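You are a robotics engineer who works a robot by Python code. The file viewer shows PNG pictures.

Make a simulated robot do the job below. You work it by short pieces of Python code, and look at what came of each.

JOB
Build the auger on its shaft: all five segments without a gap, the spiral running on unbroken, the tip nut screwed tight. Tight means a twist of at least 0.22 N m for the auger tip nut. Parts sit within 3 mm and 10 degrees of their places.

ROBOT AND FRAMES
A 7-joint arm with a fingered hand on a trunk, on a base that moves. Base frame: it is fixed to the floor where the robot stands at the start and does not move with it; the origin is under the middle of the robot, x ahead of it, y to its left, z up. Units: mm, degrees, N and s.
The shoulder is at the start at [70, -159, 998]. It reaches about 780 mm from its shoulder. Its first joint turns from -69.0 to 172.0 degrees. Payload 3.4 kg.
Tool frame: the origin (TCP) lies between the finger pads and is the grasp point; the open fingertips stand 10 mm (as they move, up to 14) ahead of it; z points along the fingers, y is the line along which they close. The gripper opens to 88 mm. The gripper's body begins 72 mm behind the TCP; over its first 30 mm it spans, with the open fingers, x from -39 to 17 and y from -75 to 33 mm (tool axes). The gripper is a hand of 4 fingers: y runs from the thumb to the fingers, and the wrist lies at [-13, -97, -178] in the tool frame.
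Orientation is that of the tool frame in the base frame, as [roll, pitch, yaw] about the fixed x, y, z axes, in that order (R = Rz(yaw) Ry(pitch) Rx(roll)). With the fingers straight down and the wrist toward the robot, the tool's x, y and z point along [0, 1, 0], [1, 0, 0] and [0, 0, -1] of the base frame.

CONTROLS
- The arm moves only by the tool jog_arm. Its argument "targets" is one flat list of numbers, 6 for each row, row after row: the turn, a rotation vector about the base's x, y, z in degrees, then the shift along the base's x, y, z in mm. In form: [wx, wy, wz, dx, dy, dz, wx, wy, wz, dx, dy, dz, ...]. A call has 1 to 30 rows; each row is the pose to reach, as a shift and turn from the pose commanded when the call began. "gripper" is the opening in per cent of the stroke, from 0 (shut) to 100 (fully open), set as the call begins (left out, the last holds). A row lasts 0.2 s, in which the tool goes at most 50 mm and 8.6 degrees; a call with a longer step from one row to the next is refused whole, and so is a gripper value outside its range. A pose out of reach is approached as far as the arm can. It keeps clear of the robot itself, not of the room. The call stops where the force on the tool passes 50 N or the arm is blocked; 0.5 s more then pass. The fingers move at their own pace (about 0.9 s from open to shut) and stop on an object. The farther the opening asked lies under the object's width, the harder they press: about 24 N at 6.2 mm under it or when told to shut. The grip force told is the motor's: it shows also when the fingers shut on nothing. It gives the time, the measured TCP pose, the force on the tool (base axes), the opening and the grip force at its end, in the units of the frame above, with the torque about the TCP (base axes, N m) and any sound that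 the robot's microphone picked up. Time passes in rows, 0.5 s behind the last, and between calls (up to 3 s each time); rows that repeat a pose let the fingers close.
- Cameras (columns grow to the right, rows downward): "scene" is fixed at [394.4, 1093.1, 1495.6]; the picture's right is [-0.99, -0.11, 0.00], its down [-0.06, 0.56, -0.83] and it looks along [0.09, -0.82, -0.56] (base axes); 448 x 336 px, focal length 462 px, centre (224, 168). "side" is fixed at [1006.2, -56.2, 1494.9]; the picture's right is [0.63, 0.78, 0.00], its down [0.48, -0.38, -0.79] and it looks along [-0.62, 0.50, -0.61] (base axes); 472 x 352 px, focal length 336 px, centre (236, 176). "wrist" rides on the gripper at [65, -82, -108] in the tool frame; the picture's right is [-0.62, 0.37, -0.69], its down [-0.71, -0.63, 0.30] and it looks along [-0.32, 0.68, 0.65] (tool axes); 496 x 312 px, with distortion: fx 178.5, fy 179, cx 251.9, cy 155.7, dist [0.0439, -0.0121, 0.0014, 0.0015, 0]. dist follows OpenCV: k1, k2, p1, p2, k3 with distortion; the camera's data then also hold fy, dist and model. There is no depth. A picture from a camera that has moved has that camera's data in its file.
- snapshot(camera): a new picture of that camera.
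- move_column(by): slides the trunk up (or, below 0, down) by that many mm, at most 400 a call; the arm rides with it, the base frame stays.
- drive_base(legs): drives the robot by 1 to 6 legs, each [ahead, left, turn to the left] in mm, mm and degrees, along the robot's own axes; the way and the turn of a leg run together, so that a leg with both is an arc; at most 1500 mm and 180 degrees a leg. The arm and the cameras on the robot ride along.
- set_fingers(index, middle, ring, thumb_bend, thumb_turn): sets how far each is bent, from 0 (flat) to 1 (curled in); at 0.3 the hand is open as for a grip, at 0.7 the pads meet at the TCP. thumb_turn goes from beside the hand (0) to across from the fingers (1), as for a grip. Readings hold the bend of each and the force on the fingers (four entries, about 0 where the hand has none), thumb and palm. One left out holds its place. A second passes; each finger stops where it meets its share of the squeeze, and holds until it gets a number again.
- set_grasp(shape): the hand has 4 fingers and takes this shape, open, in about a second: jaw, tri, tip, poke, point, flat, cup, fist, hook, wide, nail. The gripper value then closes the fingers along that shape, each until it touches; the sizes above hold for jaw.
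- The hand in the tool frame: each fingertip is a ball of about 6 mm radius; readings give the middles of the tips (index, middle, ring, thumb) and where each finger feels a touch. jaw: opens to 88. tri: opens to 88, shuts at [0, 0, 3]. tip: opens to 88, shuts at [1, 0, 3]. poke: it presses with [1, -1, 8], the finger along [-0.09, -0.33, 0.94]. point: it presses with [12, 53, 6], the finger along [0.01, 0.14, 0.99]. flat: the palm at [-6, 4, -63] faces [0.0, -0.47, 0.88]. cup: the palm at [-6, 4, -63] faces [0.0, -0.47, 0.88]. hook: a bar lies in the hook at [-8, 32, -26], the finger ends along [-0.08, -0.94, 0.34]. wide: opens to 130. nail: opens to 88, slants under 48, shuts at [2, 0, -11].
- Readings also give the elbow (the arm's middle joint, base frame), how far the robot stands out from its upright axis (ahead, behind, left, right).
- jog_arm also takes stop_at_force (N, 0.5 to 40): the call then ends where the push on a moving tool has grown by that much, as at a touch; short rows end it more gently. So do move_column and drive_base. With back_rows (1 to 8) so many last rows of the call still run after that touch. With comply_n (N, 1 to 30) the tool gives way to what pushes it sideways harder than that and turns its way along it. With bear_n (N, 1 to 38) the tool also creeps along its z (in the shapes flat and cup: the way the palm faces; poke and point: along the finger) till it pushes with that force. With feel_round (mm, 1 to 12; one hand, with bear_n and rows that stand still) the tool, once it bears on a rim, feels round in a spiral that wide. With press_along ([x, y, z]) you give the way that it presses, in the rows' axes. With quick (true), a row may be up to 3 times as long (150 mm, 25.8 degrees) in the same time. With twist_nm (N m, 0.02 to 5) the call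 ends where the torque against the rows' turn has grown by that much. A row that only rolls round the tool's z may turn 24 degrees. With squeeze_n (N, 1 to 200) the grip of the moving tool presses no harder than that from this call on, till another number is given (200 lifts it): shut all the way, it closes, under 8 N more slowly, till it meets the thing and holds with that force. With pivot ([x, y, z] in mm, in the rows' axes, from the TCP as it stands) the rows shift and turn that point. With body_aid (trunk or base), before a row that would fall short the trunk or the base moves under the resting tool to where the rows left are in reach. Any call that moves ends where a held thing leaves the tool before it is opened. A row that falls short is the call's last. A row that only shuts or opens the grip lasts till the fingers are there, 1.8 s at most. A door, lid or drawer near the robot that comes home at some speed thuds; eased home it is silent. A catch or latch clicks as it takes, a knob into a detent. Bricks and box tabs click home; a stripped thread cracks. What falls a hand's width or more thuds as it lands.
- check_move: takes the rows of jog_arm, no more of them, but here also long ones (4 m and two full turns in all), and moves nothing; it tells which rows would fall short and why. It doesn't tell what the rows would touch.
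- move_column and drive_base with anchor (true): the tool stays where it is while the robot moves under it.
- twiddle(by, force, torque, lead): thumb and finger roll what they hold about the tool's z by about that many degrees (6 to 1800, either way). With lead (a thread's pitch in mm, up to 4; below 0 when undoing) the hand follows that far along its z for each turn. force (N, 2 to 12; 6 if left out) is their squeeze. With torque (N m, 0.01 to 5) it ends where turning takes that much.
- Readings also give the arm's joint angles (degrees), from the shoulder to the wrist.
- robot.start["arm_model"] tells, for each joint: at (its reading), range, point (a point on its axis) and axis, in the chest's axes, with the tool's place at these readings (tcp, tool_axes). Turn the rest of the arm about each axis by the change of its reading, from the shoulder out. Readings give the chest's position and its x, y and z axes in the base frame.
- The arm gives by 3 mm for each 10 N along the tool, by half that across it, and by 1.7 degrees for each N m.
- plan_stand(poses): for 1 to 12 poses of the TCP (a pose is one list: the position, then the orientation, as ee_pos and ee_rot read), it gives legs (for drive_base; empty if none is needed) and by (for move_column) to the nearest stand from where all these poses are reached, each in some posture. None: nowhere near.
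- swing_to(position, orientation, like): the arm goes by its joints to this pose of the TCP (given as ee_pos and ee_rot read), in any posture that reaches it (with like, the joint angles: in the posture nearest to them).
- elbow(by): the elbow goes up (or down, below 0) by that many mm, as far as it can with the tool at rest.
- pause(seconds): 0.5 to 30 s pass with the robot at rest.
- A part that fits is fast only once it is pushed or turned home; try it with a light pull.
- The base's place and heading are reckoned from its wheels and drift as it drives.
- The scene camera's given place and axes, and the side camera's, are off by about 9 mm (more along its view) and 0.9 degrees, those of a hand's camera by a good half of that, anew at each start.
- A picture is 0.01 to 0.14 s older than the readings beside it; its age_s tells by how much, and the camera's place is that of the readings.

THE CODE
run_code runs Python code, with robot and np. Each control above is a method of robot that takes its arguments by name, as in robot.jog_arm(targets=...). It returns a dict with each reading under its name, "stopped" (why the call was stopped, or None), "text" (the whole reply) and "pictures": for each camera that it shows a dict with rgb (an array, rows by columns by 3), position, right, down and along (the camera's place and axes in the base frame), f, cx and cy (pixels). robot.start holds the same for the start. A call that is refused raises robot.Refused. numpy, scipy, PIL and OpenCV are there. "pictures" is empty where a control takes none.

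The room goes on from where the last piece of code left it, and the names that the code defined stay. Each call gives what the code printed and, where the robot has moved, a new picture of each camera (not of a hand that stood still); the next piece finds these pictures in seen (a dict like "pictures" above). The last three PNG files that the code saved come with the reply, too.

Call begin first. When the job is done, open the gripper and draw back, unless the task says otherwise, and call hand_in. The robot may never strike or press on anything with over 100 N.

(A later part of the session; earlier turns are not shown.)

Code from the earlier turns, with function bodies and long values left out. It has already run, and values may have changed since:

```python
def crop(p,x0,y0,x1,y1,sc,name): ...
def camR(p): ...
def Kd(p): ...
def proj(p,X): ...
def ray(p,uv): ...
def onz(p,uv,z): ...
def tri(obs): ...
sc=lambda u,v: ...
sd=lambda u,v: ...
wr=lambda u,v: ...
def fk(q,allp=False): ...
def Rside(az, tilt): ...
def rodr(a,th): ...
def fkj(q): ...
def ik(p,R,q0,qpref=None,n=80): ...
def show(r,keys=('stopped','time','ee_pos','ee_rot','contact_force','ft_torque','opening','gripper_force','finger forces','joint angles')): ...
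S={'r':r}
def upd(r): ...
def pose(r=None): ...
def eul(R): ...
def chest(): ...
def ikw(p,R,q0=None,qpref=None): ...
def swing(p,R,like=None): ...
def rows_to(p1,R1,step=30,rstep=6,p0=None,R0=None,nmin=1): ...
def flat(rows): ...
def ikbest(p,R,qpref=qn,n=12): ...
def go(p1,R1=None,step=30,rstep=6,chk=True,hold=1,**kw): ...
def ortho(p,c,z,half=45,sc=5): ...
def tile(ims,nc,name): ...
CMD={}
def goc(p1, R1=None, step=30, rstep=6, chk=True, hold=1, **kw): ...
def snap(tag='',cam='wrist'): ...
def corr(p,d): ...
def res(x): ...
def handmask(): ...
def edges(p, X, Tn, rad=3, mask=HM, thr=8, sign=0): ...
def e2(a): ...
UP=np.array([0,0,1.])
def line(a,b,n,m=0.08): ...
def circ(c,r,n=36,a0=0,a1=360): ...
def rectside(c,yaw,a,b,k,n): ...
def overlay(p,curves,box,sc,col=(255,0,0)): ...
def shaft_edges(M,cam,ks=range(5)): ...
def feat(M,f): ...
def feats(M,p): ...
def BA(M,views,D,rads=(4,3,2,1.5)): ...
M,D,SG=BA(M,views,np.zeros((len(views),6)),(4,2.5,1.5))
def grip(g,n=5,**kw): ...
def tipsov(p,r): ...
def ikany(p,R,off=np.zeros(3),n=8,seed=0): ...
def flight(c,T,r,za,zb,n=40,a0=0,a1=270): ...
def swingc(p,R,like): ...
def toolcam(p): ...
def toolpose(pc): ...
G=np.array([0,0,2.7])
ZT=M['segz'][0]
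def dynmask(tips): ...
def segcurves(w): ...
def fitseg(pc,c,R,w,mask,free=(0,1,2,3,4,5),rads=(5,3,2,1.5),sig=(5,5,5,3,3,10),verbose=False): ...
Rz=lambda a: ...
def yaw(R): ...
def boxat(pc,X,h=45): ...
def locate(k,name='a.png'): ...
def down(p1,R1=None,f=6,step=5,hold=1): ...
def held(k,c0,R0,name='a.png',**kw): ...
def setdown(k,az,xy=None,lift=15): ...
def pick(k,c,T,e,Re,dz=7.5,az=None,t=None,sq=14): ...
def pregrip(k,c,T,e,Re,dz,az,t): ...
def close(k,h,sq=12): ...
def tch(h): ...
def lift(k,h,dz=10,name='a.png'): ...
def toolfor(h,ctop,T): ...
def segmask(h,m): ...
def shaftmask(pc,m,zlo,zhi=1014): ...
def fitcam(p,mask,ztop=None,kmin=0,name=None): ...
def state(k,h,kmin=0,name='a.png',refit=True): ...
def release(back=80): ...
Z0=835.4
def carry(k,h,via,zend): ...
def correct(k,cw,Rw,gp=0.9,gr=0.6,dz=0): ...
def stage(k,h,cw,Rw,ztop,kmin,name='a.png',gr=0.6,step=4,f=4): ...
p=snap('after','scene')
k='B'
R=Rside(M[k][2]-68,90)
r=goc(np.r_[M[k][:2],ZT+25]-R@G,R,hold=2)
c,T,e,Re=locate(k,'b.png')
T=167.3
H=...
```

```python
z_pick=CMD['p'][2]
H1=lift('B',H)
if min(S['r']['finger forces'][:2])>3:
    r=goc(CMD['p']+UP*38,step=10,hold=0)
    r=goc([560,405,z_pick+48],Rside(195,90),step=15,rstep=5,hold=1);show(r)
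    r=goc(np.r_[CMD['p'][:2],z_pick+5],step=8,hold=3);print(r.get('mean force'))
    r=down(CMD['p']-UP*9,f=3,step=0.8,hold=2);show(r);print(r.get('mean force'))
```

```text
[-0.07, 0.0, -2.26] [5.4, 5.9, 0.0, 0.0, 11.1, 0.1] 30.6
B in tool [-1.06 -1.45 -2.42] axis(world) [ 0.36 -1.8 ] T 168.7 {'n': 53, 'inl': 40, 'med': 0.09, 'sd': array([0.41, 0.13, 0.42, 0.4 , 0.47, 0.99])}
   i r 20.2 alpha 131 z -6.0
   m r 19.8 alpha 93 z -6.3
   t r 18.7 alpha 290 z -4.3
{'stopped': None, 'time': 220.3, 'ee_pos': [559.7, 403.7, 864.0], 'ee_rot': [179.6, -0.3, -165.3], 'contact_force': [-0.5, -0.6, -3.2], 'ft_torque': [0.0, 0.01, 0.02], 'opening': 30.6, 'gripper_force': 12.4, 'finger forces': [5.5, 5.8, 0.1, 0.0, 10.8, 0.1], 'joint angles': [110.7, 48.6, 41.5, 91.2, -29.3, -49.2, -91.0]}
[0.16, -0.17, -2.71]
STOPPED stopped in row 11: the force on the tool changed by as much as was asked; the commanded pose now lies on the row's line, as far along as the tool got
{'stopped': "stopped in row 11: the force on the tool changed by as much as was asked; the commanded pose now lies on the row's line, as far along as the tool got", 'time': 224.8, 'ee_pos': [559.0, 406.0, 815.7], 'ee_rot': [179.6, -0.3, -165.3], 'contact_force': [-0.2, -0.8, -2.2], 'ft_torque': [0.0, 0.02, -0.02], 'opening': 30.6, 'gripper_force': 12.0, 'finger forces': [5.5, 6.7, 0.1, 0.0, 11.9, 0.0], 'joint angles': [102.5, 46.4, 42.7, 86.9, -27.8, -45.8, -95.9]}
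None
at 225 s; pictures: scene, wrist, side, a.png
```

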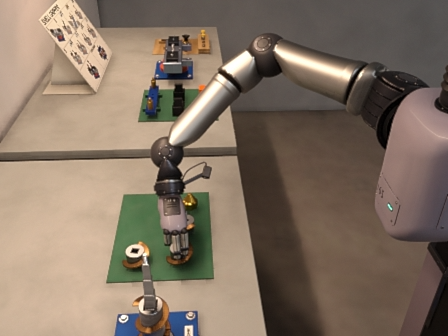

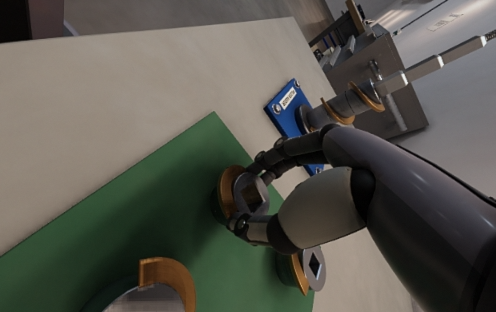

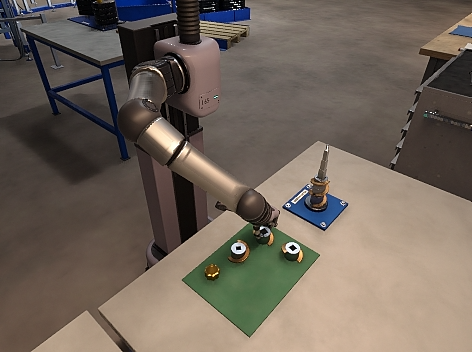

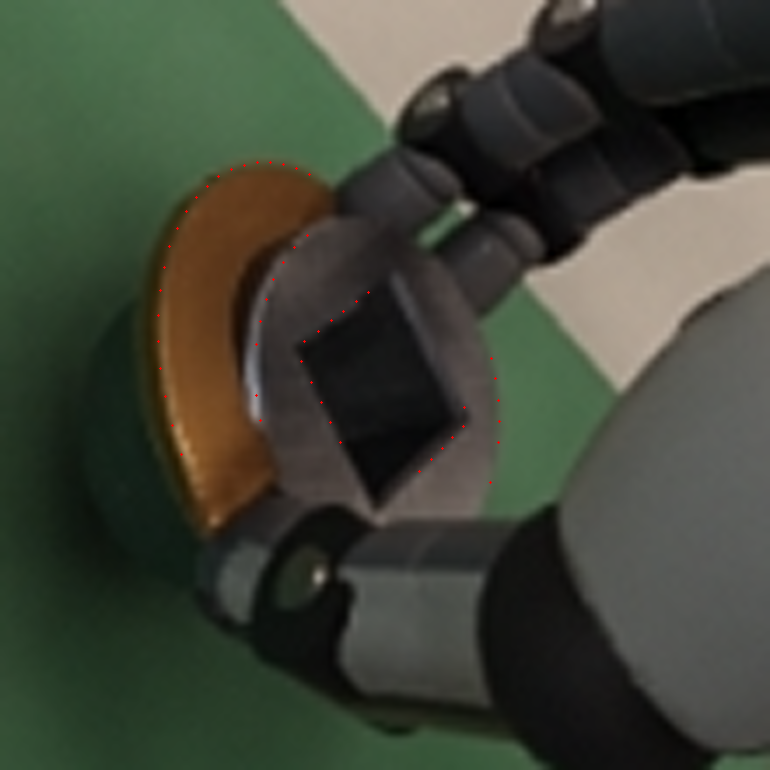

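```python
r=goc(CMD['p']-UP*1.0,hold=3);print(r.get('mean force'))
r=grip(66,n=6);r=goc(CMD['p']+UP*30,step=10,hold=2)
M['B'][:2]=CMD['p'][:2];M['B'][2]=262
c,T,e,Re=locate('B');M['B'][:2]=c[:2];M['B'][2]=T
goc(CMD['p']+UP*70)
r=goc([590,390,930],Rside(110,70));show(r)
k='B';R=Rside(M[k][2]+136,63);p=np.r_[M[k][:2],930]
a=ikw(p,R,[120,45,35,125,30,60,-20.],[110,45,45,125,30,60,-20.]);print(a[:2])
if a[1]<1:
    r=swingc(p,R,a[0]);show(r)
    r=goc(np.r_[M[k][:2],ZT+25]-R@G,R,hold=2);show(r)
    c,T,e,Re=locate(k,'b.png')
```

```text
[-0.13, -0.21, -1.19]
B world [561.4  403.62 816.23] T 261.6 {'n': 94, 'inl': 71, 'med': 0.15, 'sd': array([0.26, 0.09, 0.34, 0.36])} tool [560.42 405.09 841.81] cmd [559.  406.  844.7]
{'stopped': None, 'time': 234.1, 'ee_pos': [589.3, 389.3, 928.3], 'ee_rot': [-179.9, -19.6, 110.2], 'contact_force': [-0.7, 0.5, -0.6], 'ft_torque': [0.01, -0.01, 0.0], 'opening': 59.5, 'gripper_force': 0.1, 'finger forces': [0.0, 0.1, 0.0, 0.0, 0.0, 0.0], 'joint angles': [143.5, 41.4, 7.0, 113.1, -11.7, -4.4, -21.3]}
(array([119.21,  47.36,  46.06, 131.88,  48.18,  81.1 , -17.74]), np.float64(2.3976285257732895e-13))
{'stopped': None, 'time': 237.1, 'ee_pos': [561.9, 403.6, 931.2], 'ee_rot': [-179.9, -27.3, 37.5], 'contact_force': [0.0, -0.7, 0.5], 'ft_torque': [-0.02, 0.0, -0.05], 'opening': 59.5, 'gripper_force': 0.0, 'finger forces': [0.0, 0.0, 0.0, 0.0, 0.0, 0.0], 'joint angles': [120.6, 46.6, 44.3, 132.0, 48.3, 80.0, -16.5]}
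{'stopped': None, 'time': 238.2, 'ee_pos': [561.0, 403.8, 844.1], 'ee_rot': [-179.9, -27.3, 37.5], 'contact_force': [0.3, -0.2, 0.4], 'ft_torque': [0.02, 0.0, 0.02], 'opening': 59.5, 'gripper_force': 0.0, 'finger forces': [0.0, 0.0, 0.0, 0.1, 0.1, 0.0], 'joint angles': [107.2, 40.3, 39.6, 125.3, 36.0, 76.9, -6.0]}
B world [563.59 403.95 816.1 ] T 261.4 {'n': 91, 'inl': 86, 'med': 0.12, 'sd': array([0.15, 0.17, 0.4 , 0.72])} tool [562.65 404.23 843.95] cmd [560.43 402.87 844.13]
at 238 s; pictures: scene, wrist, side, a.png, b.png
```

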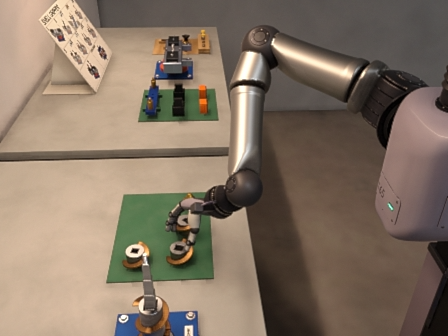

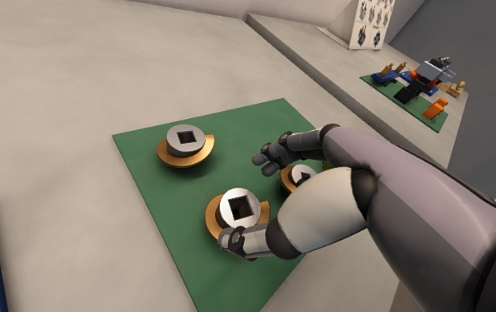

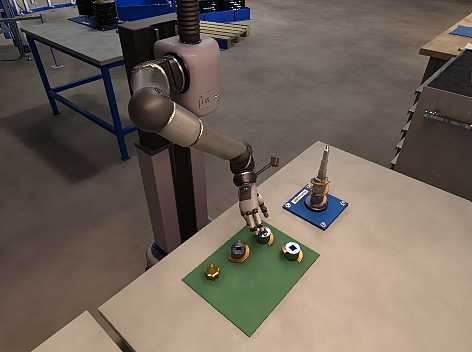

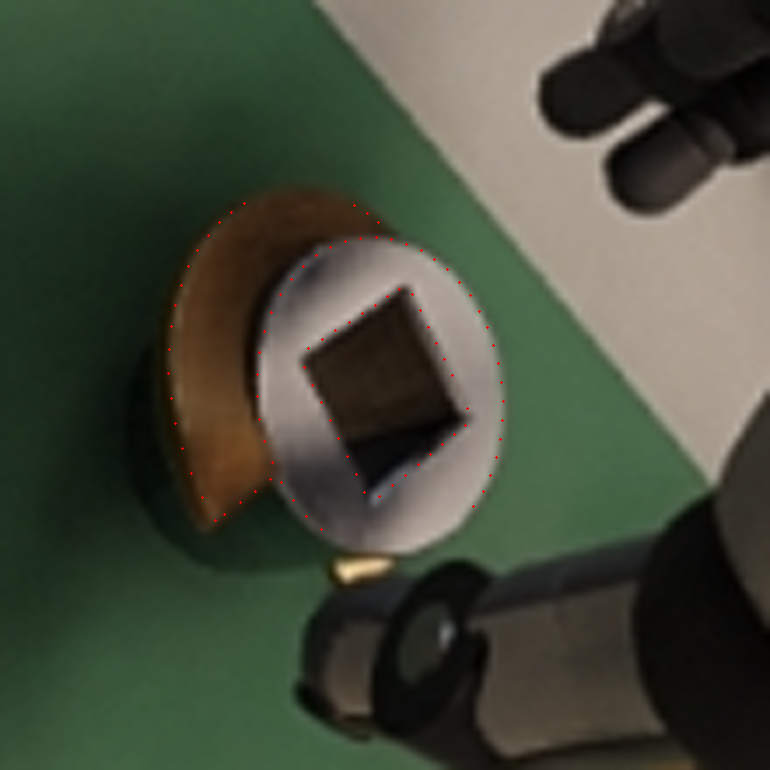

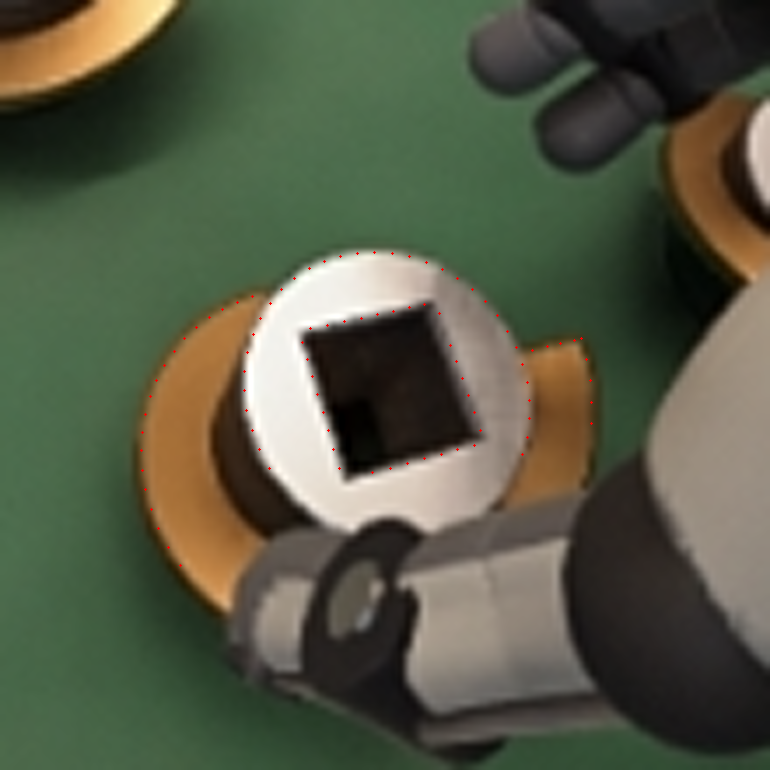

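```python
H=pregrip('B',c,T,e,Re,5.7,T+136,63)
if H:
    Tp=yaw(CMD['R']@H[1]);H=close('B',H,sq=13)
```

```text
{'stopped': None, 'ee_pos': [559.9, 402.8, 814.6], 'contact_force': [-0.5, -0.3, -0.5], 'finger forces': [0.0, 0.0, 0.1, 0.0, 0.1, 0.1]}
pre: off (world) [ 0.58  0.48 -1.24] T 262.5 {'n': 104, 'inl': 99, 'med': 0.13, 'sd': array([0.11, 0.11, 0.27, 0.71])}
pre: off (world) [0.18 0.32 0.6 ] T 262.5 {'n': 100, 'inl': 95, 'med': 0.13, 'sd': array([0.12, 0.11, 0.25, 0.6 ])}
pre: off (world) [ 0.26 -1.03 -0.16] T 262.7 {'n': 99, 'inl': 92, 'med': 0.13, 'sd': array([0.12, 0.11, 0.28, 0.6 ])}
[6.1, 6.5, 0.1, 0.0, 11.5, 0.0] [[8.1, 20.5, 3.1], [-7.4, 21.5, 3.0], [-20.5, -3.8, -54.5], [0.0, -23.7, 2.3]] [[7.5, 17.4, 3.3], [-6.4, 17.6, 3.9], None, [-0.1, -19.5, 2.2]] 31.3 [0.58, -0.3, -0.01]
B in tool [ 1.89 -0.72 -2.58] axis(world) [0.27 0.44] T 262.6 {'n': 73, 'inl': 69, 'med': 0.13, 'sd': array([0.15, 0.13, 0.32, 0.32, 0.38, 0.53])}
   i r 19.7 alpha 338 z -2.7
   m r 18.8 alpha 301 z -9.6
   t r 18.8 alpha 134 z -5.1
at 245 s; pictures: scene, wrist, side, a.png, b.png
```

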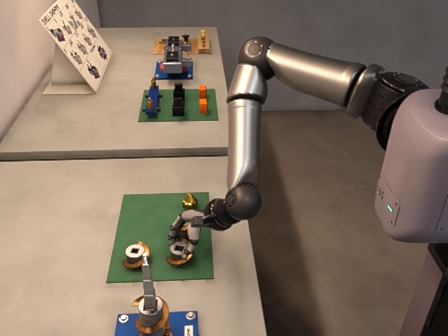

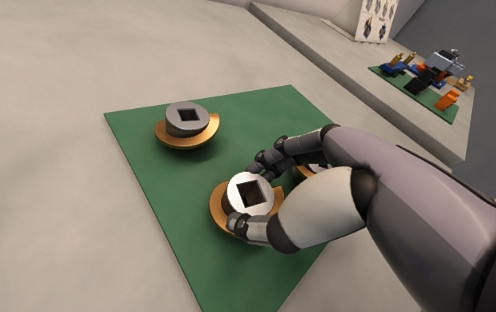

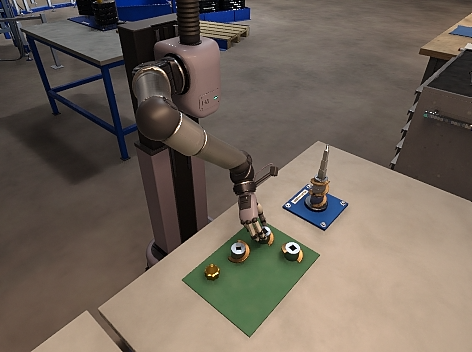

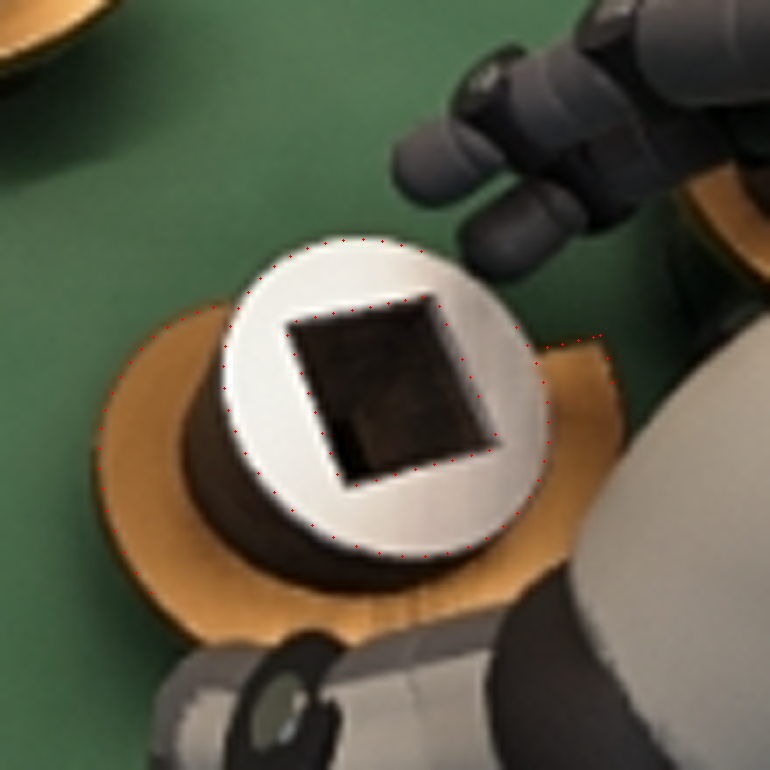

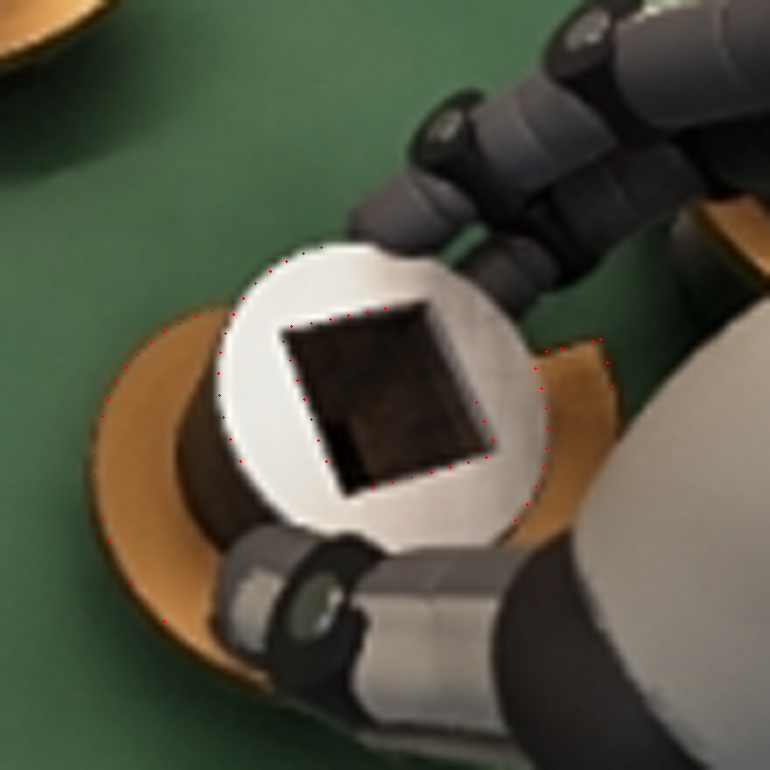

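```python
H=(H[0],CMD['R'].T@Rz(262.6))
H1=lift('B',H)
if carry('B',H,[600,520,1065],931):
    H1,cw,Rw,e,Re=state('B',H,kmin=2,name='b.png')
```

```text
[-0.39, -0.3, -2.31] [5.9, 6.2, 0.0, 0.0, 11.8, 0.1] 30.9
B in tool [ 1.67 -0.97 -2.51] axis(world) [-0.83 -0.41] T 262.3 {'n': 69, 'inl': 65, 'med': 0.1, 'sd': array([0.14, 0.14, 0.31, 0.34, 0.36, 0.6 ])}
   i r 19.4 alpha 337 z -2.3
   m r 17.7 alpha 299 z -10.3
   t r 20.2 alpha 135 z -4.8
[ 562.85  626.21 1058.84] [180.0, -27.0, 54.71196580431236]
every row is in reach
fingertips at the last pose, as now bent (base frame): [[584.0, 622.0, 929.0], [577.0, 610.0, 922.0], [534.0, 593.0, 968.0], [544.0, 641.0, 925.0]]
{'stopped': None, 'time': 253.7, 'ee_pos': [564.1, 628.0, 1058.0], 'ee_rot': [179.8, -27.1, 54.8], 'contact_force': [0.8, 0.5, -2.7], 'ft_torque': [0.0, -0.01, -0.02], 'opening': 29.7, 'gripper_force': 12.8, 'finger forces': [6.2, 5.9, 0.0, 0.0, 11.7, 0.1], 'joint angles': [125.6, 13.7, 67.6, 106.2, 75.6, 78.9, -33.3]}
cam d [ 0.27 -0.01 -0.14  0.12  0.06 -0.01] 93 0.07 | seg in tool [ 0.44 -0.93 -2.51] dR [3.04 2.28 2.65] 54 65 0.18
  top-SH [-0.18 -0.12] z 1059.9 bottom-SH [1.37 1.36] lean [-2.77 -2.65] dT 2.7 tool-cmd [ 0.73  0.78 -1.38]
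at 254 s; pictures: scene, wrist, side, a.png, b.png
```

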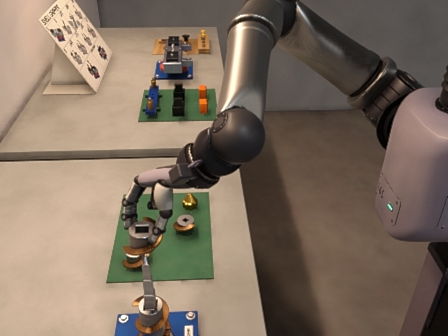

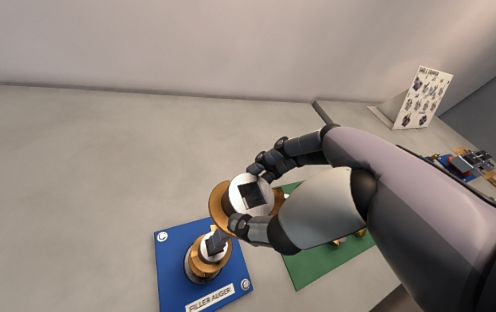

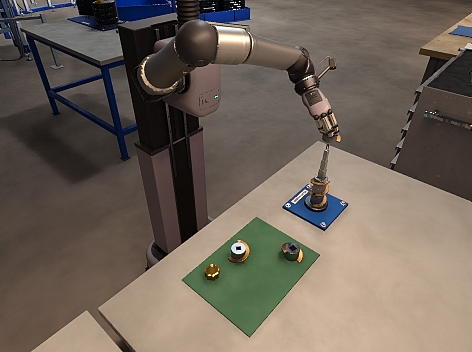

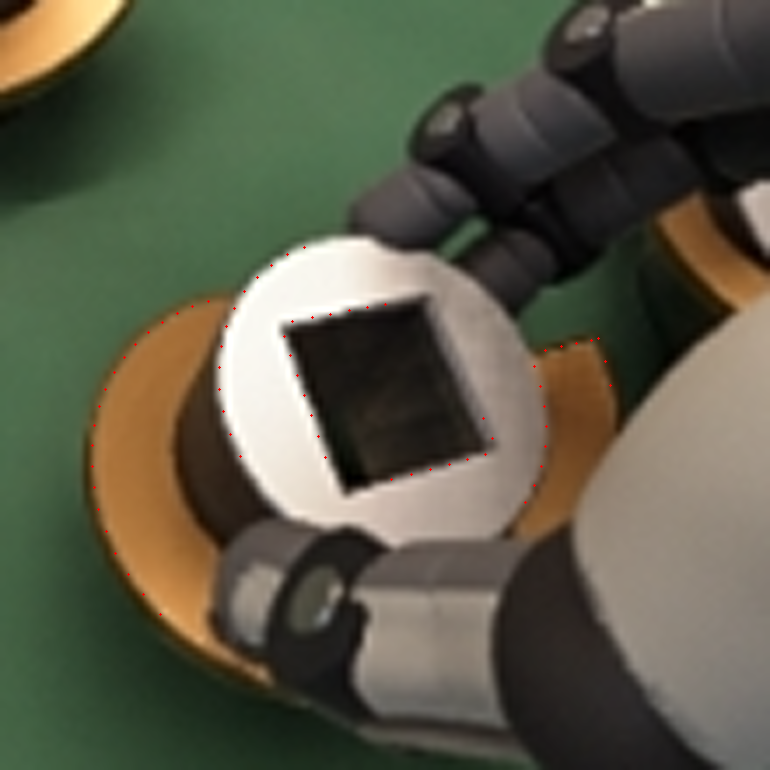

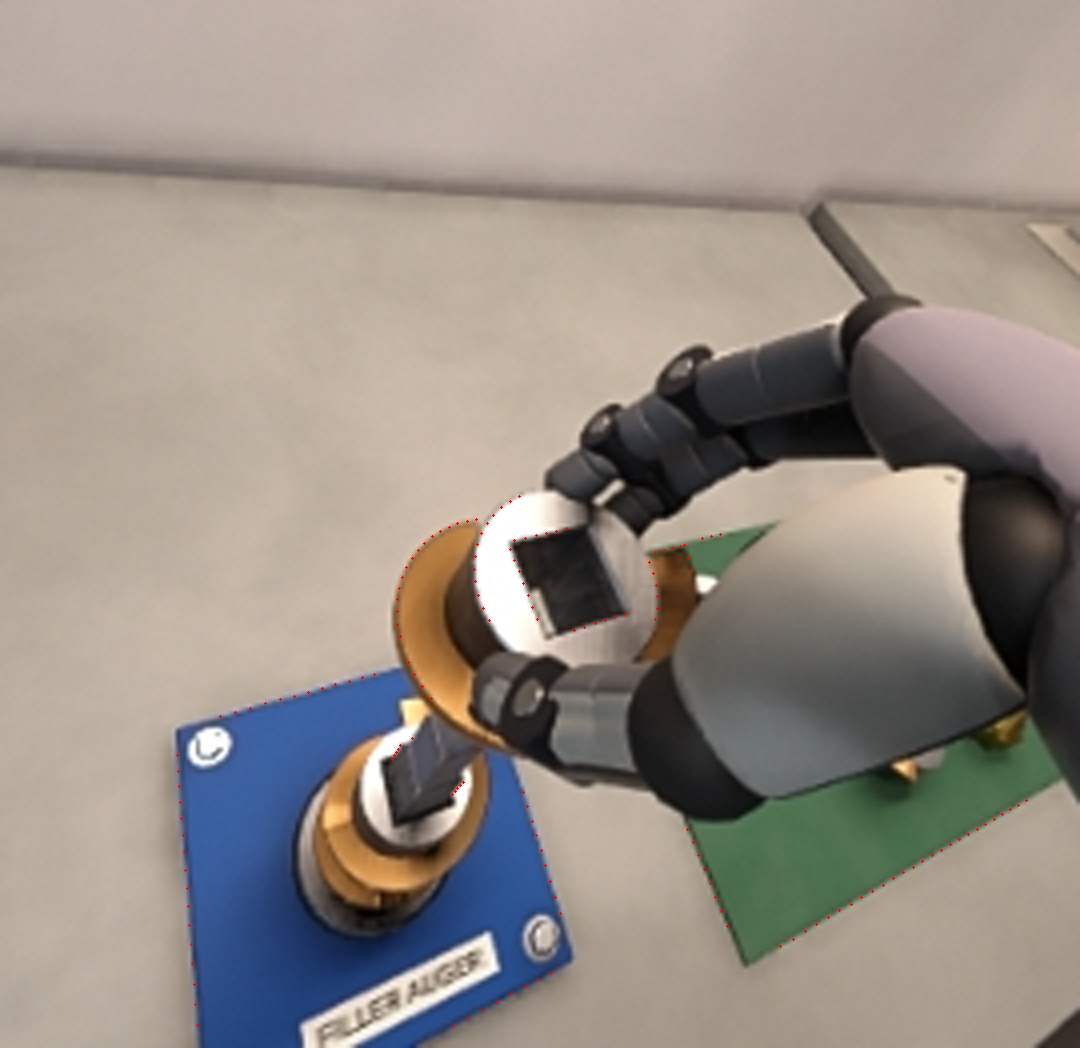

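```python
H,cw,Rw,e,Re=stage('B',H1,cw,Rw,1003,2,gr=0.8)
if not S['r']['stopped']: H,cw,Rw,e,Re=stage('B',H,cw,Rw,969,2,'b.png',gr=0.5,step=3)
```

```text
None [-0.08, 0.02, -2.46] [-0.4, 0.6, -3.3] [6.8, 6.0, 0.0, 0.0, 12.3, 0.1]
cam d [-0.15  0.2   0.29 -0.01  0.03 -0.05] 73 0.08 | seg in tool [ 0.57 -0.54 -2.39] dR [-0.39  1.24 -0.81] 53 60 0.12
  top-SH [ 0.79 -0.68] z 1004.7 bottom-SH [0.53 0.41] lean [ 0.46 -1.95] dT -0.3 tool-cmd [1.18 0.24 0.24]
None [0.06, -0.38, -2.29] [0.5, -0.2, -2.4] [6.4, 5.7, 0.1, 0.0, 11.7, 0.0]
cam d [-0.05  0.65  0.01  0.    0.06  0.12] 71 0.06 | seg in tool [ 0.48 -0.79 -2.39] dR [ 0.56 -0.43  0.22] 50 56 0.1
  top-SH [-0.42 -0.6 ] z 968.5 bottom-SH [-0.29 -0.24] lean [-0.23 -0.64] dT -0.1 tool-cmd [ 0.85 -0.06 -0.18]
at 262 s; pictures: scene, wrist, side, a.png, b.png
```

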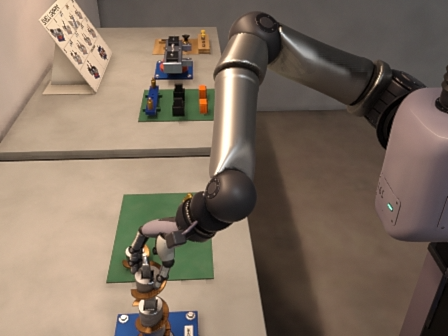

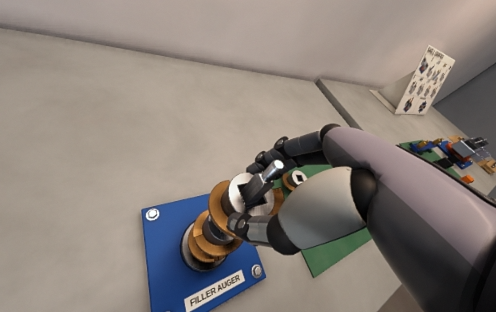

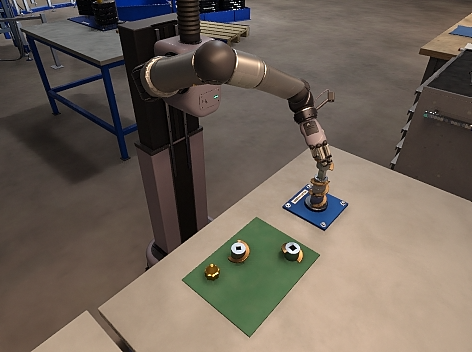

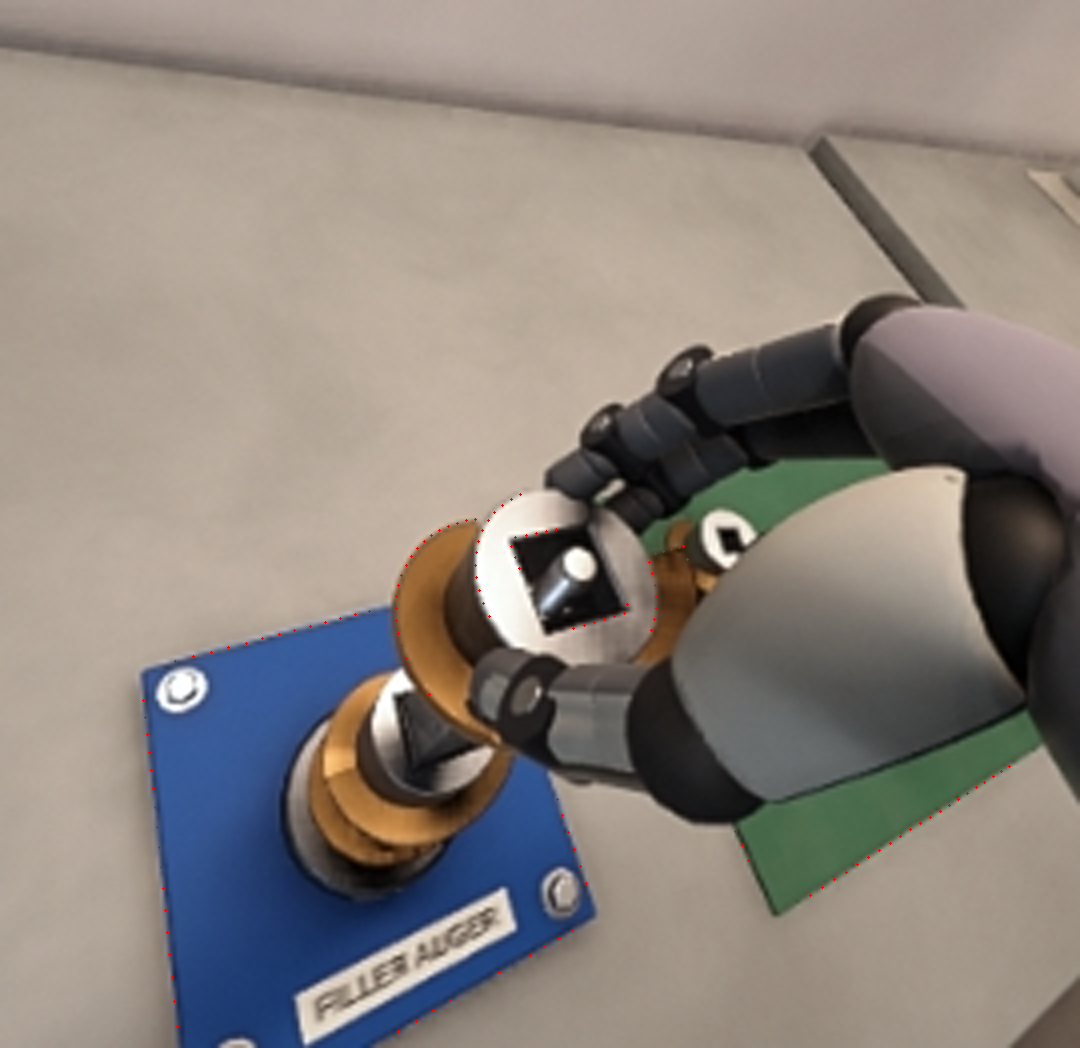

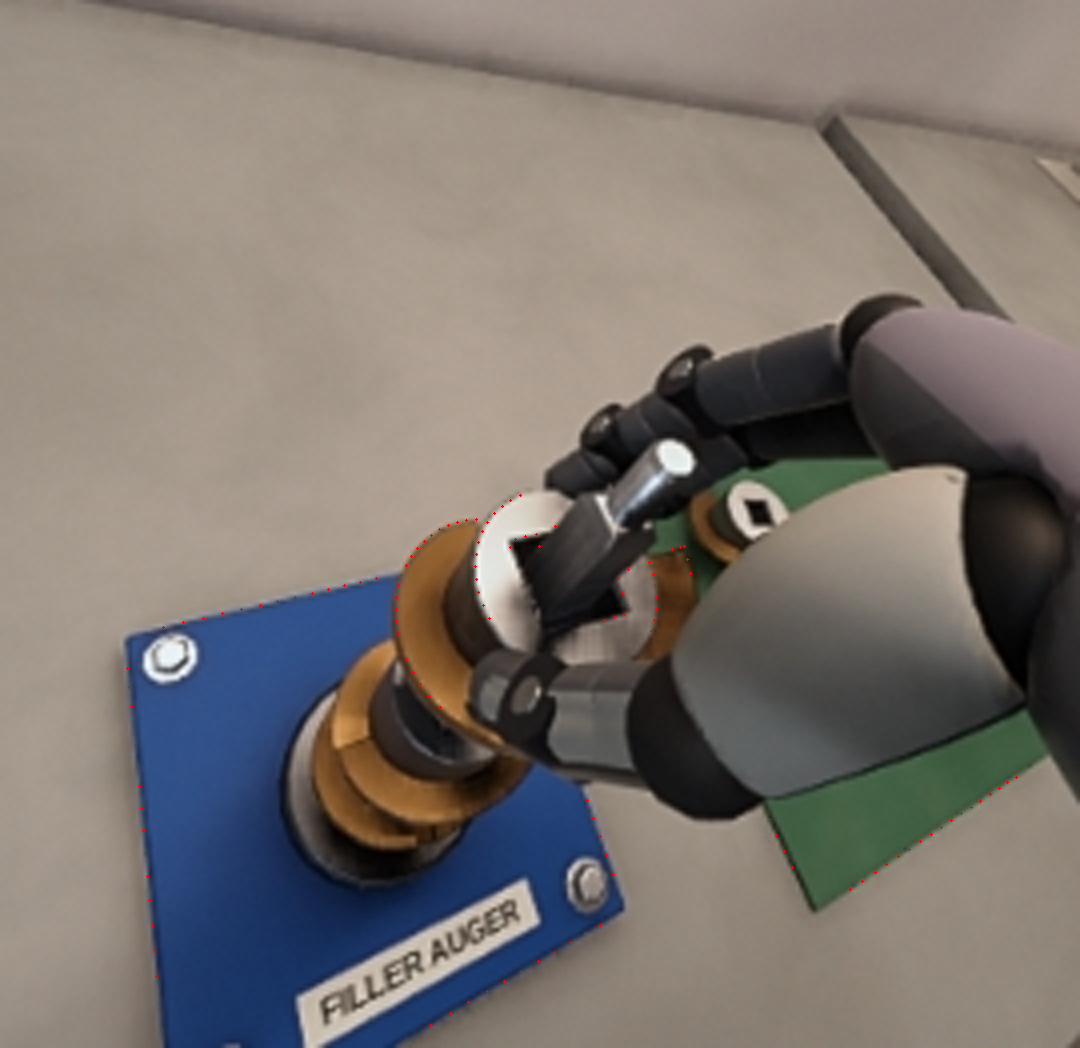

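```python
H,cw,Rw,e,Re=stage('B',H,cw,Rw,952,2,gr=0.3,step=1.5,f=5)
if not S['r']['stopped']:
    r=down(CMD['p']-UP*(cw[2]-(Z0+96)+2),f=5,step=1.5,hold=3);show(r);print(r.get('mean force'))
    H,cw,Rw,e,Re=state('B',H,kmin=2,name='b.png')
```

```text
None [0.6, -0.63, -2.16] [0.9, -0.2, -2.4] [6.8, 5.8, 0.0, 0.1, 11.6, 0.0]
cam d [-0.43 -0.48 -0.08 -0.01  0.07  0.  ] 50 0.07 | seg in tool [ 0.48 -0.77 -2.36] dR [ 0.95  0.36 -0.34] 47 50 0.09
  top-SH [-0.36 -0.17] z 951.4 bottom-SH [0.27 0.2 ] lean [-1.13 -0.67] dT 0.0 tool-cmd [ 0.57 -0.03 -0.72]
{'stopped': None, 'time': 269.2, 'ee_pos': [561.8, 627.3, 927.7], 'ee_rot': [179.8, -23.1, 53.1], 'contact_force': [0.3, -1.1, 2.8], 'ft_torque': [-0.01, -0.02, -0.02], 'opening': 29.4, 'gripper_force': 12.7, 'finger forces': [6.9, 6.8, 0.0, 0.0, 11.8, 0.1], 'joint angles': [112.6, 6.0, 57.9, 103.1, 65.6, 75.8, -22.9]}
[0.81, -0.95, 1.68]
cam d [-0.47 -0.01  1.48  0.02 -0.01 -0.06] 51 0.06 | seg in tool [ 0.68 -1.   -2.55] dR [ 0.03 -0.84 -0.63] 38 43 0.08
  top-SH [-0.5   0.06] z 930.8 bottom-SH [ 0.27 -0.02] lean [-1.37  0.15] dT -0.6 tool-cmd [ 0.56 -0.03  0.45]
at 269 s; pictures: scene, wrist, side, a.png, b.png
```

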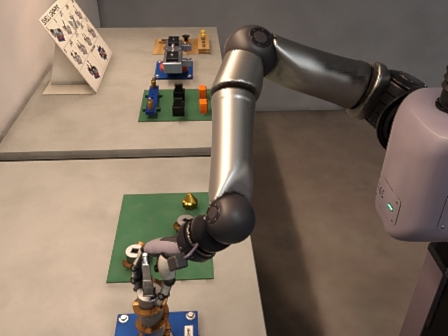

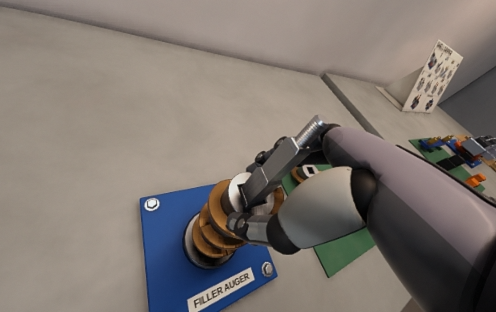

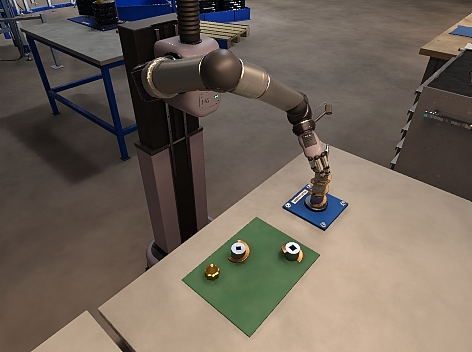

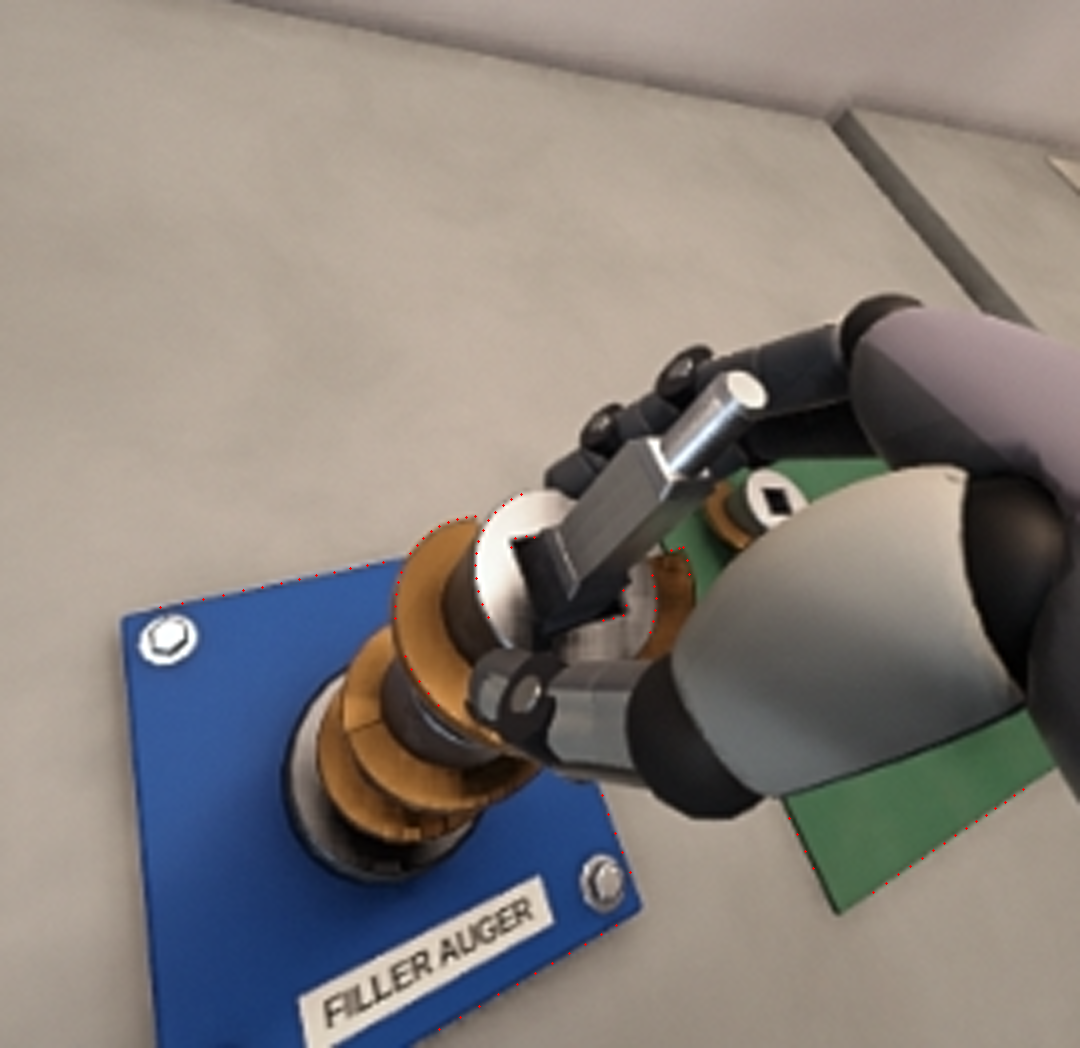

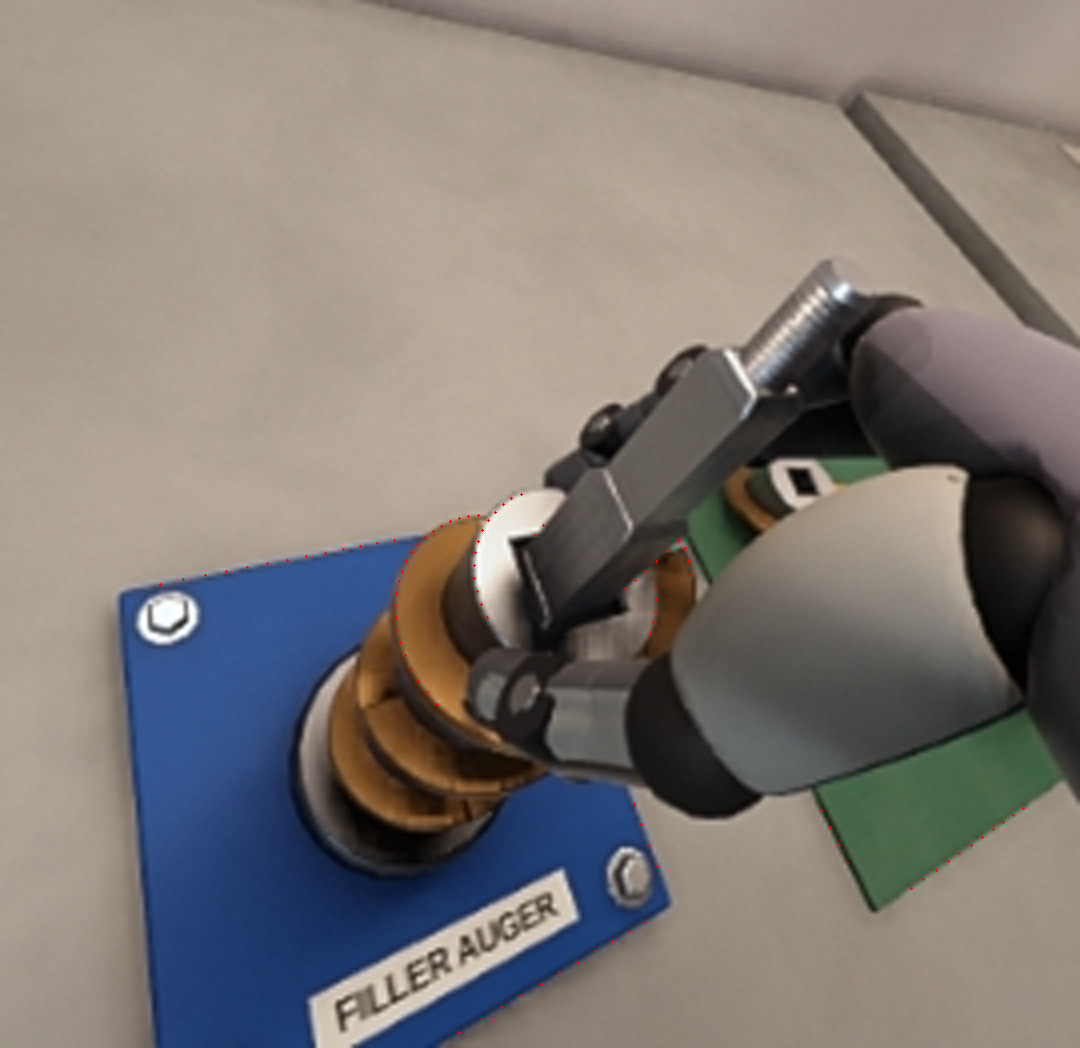

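```python
release()
p=snap('after');crop(p,60,60,330,312,4,'a.png')
goc([560,450,950],Rside(60,70),step=20);r=grip(66,n=2)
k='C'
for tl in (78,85,90):
    a=ikany(np.r_[M[k][:2],813],Rside(M[k][2]-69,tl),n=8);print(tl,a and a[:2])
p=np.r_[620,400,930.];R=Rside(140,85)
a=ikw(p,R,[120,45,30,95,-15,-20,-50.],[110,45,40,95,-15,-20,-50.]);print(a[:2])
if a[1]<1:
    r=swingc(p,R,a[0]);show(r)
    for tl in (78,85,90):
        print(robot.check_move(targets=flat(rows_to(np.r_[M[k][:2],812],Rside(M[k][2]-69,tl),30,6,CMD['p'],CMD['R'])))['text'])
```

```text
64.8 [0.0, 0.0, 0.0, 0.0, 0.0, 0.0] [0.4, -0.1, 1.2]
{'stopped': None, 'time': 277.7, 'ee_pos': [508.5, 556.2, 962.0], 'ee_rot': [179.7, -23.0, 53.1], 'contact_force': [0.5, 0.2, 0.0], 'ft_torque': [0.01, -0.02, 0.01], 'opening': 64.8, 'gripper_force': 0.0, 'finger forces': [0.0, 0.0, 0.0, 0.0, 0.0, 0.1], 'joint angles': [122.4, 18.9, 57.6, 126.4, 66.1, 79.8, -16.5]}
78 None
85 (np.float64(28.832634071572468), array([  86.07,   17.72,   38.55,   30.83,   -5.79,  -76.03, -109.18]))
90 (np.float64(41.833198968627656), array([  89.43,   24.42,   44.24,   43.83,  -12.61,  -66.45, -109.68]))
(array([133.6 ,  40.61,  19.61,  99.36, -20.73, -20.73, -42.84]), np.float64(1.8493989683052974e-13))
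{'stopped': None, 'time': 283.7, 'ee_pos': [619.8, 400.2, 930.0], 'ee_rot': [-179.9, -5.1, 140.1], 'contact_force': [0.9, -0.7, 0.6], 'ft_torque': [-0.01, -0.05, -0.04], 'opening': 60.0, 'gripper_force': 0.1, 'finger forces': [0.1, 0.0, 0.0, 0.0, 0.0, 0.0], 'joint angles': [133.9, 40.5, 19.5, 99.2, -20.2, -21.2, -43.3]}
would fall short: row 10 (row 10: the arm is stretched; short by 8.0 mm and 4.0 degrees; the last pose is in reach with the trunk moved by -50.0 mm; with body_aid the robot looks for a place from which the rows are in reach)
fingertips at the last pose, as now bent (base frame): [[634.0, 455.0, 810.0], [647.0, 460.0, 808.0], [683.0, 429.0, 853.0], [664.0, 392.0, 809.0]]
every row is in reach
fingertips at the last pose, as now bent (base frame): [[634.0, 456.0, 809.0], [647.0, 460.0, 808.0], [678.0, 428.0, 856.0], [664.0, 392.0, 809.0]]
every row is in reach
fingertips at the last pose, as now bent (base frame): [[635.0, 456.0, 808.0], [648.0, 460.0, 809.0], [674.0, 426.0, 858.0], [664.0, 392.0, 809.0]]
at 284 s; pictures: scene, wrist, side, a.png
```

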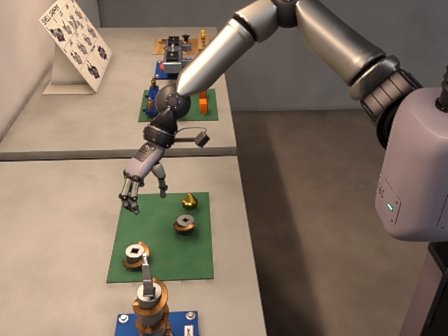

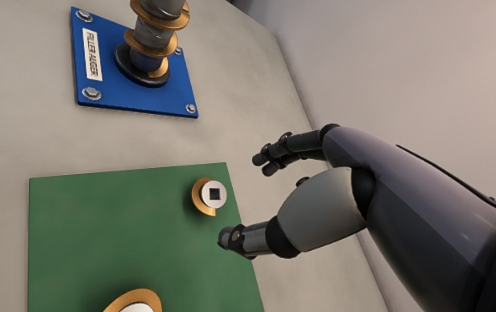

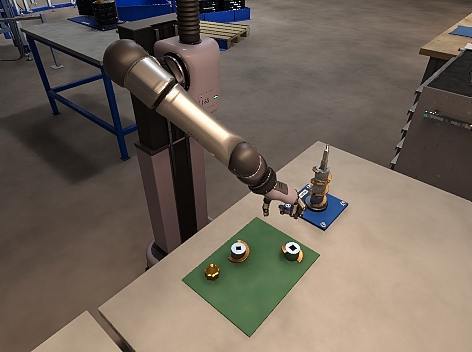

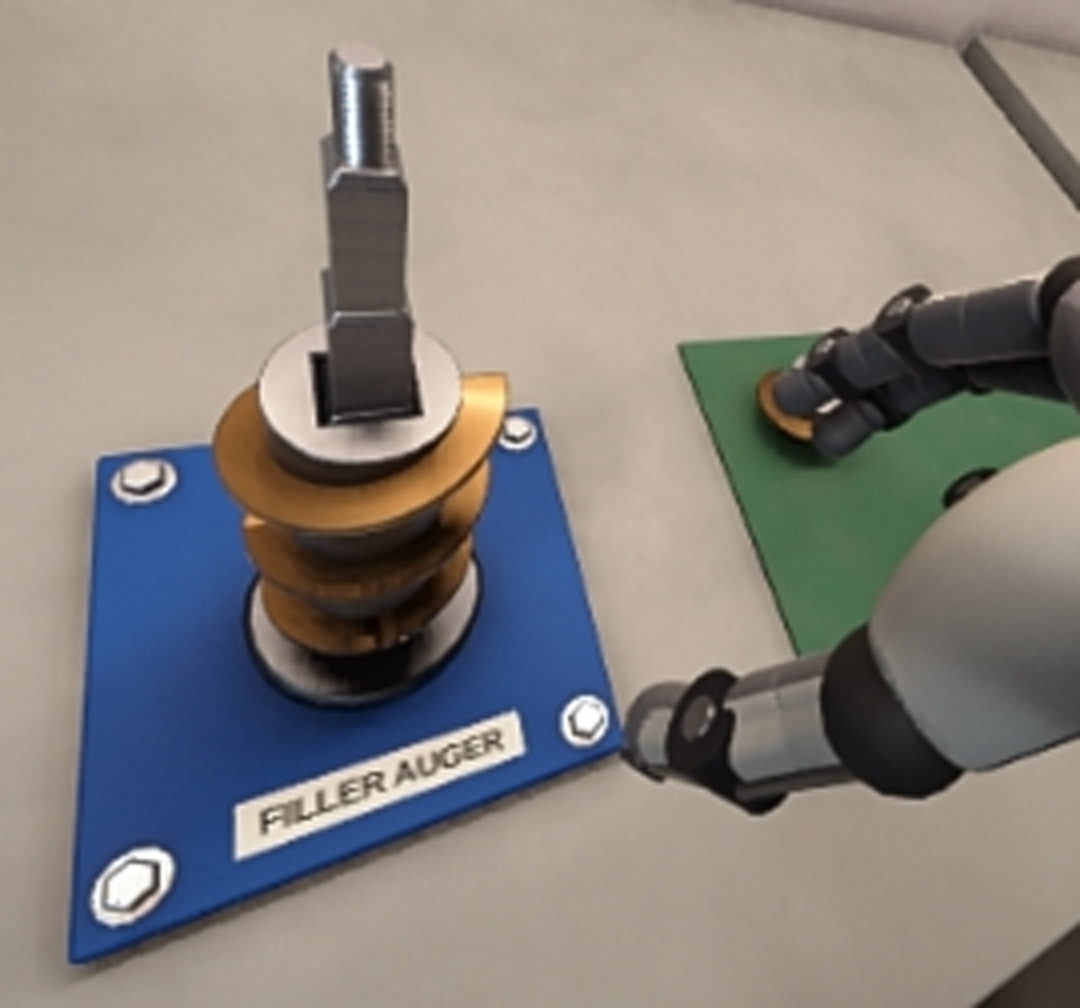

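```python
k='C';R=Rside(M[k][2]-68,85)
r=goc(np.r_[M[k][:2],880]-R@G,R,rstep=5,hold=0)
r=goc(np.r_[M[k][:2],ZT+25]-R@G,R,hold=2);show(r)
c,T,e,Re=locate(k,'c.png')
T=(T+M[k][2])/2
H=pregrip(k,c,T,e,Re,5.8,T-68,85)
if H:
    Tp=yaw(CMD['R']@H[1]);H=close(k,H,sq=13)
```

```text
{'stopped': None, 'time': 287.7, 'ee_pos': [652.7, 426.9, 843.0], 'ee_rot': [179.8, -5.1, -159.9], 'contact_force': [0.2, 0.0, 0.3], 'ft_torque': [-0.01, 0.02, 0.02], 'opening': 60.0, 'gripper_force': 0.1, 'finger forces': [0.0, 0.0, 0.0, 0.1, 0.1, 0.0], 'joint angles': [90.3, 22.7, 48.5, 38.3, -17.1, -76.6, -103.6]}
C world [650.83 424.33 816.73] T 267.5 {'n': 84, 'inl': 57, 'med': 0.14, 'sd': array([0.29, 0.08, 0.4 , 0.48])} tool [651.89 426.42 842.33] cmd [652.88 425.09 844.41]
{'stopped': None, 'ee_pos': [652.0, 423.7, 817.0], 'contact_force': [0.5, 0.0, 0.2], 'finger forces': [0.0, 0.0, 0.1, 0.0, 0.0, 0.1]}
pre: off (world) [-0.42  0.89 -2.76] T 267.4 {'n': 80, 'inl': 55, 'med': 0.22, 'sd': array([0.28, 0.08, 0.29, 0.43])}
pre: off (world) [0.72 0.09 0.38] T 266.5 {'n': 73, 'inl': 53, 'med': 0.19, 'sd': array([0.27, 0.09, 0.3 , 0.43])}
[6.2, 6.4, 0.0, 0.0, 11.7, 0.1] [[8.1, 19.9, 3.1], [-6.6, 20.6, 2.6], [-20.9, -4.7, -54.1], [-0.1, -24.5, 3.8]] [[7.8, 16.7, 3.4], [-7.0, 18.2, 2.5], None, [0.2, -19.7, 2.0]] 31.2 [-0.16, 0.17, -0.05]
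C in tool [ 0.02 -1.04 -4.1 ] axis(world) [0.96 0.66] T 269.1 {'n': 47, 'inl': 35, 'med': 0.16, 'sd': array([0.45, 0.16, 0.53, 0.59, 0.73, 1.67])}
   i r 19.6 alpha 136 z -6.9
   m r 20.4 alpha 92 z -7.0
   t r 18.6 alpha 289 z -6.2
at 293 s; pictures: scene, wrist, side, c.png, a.png, b.png
```

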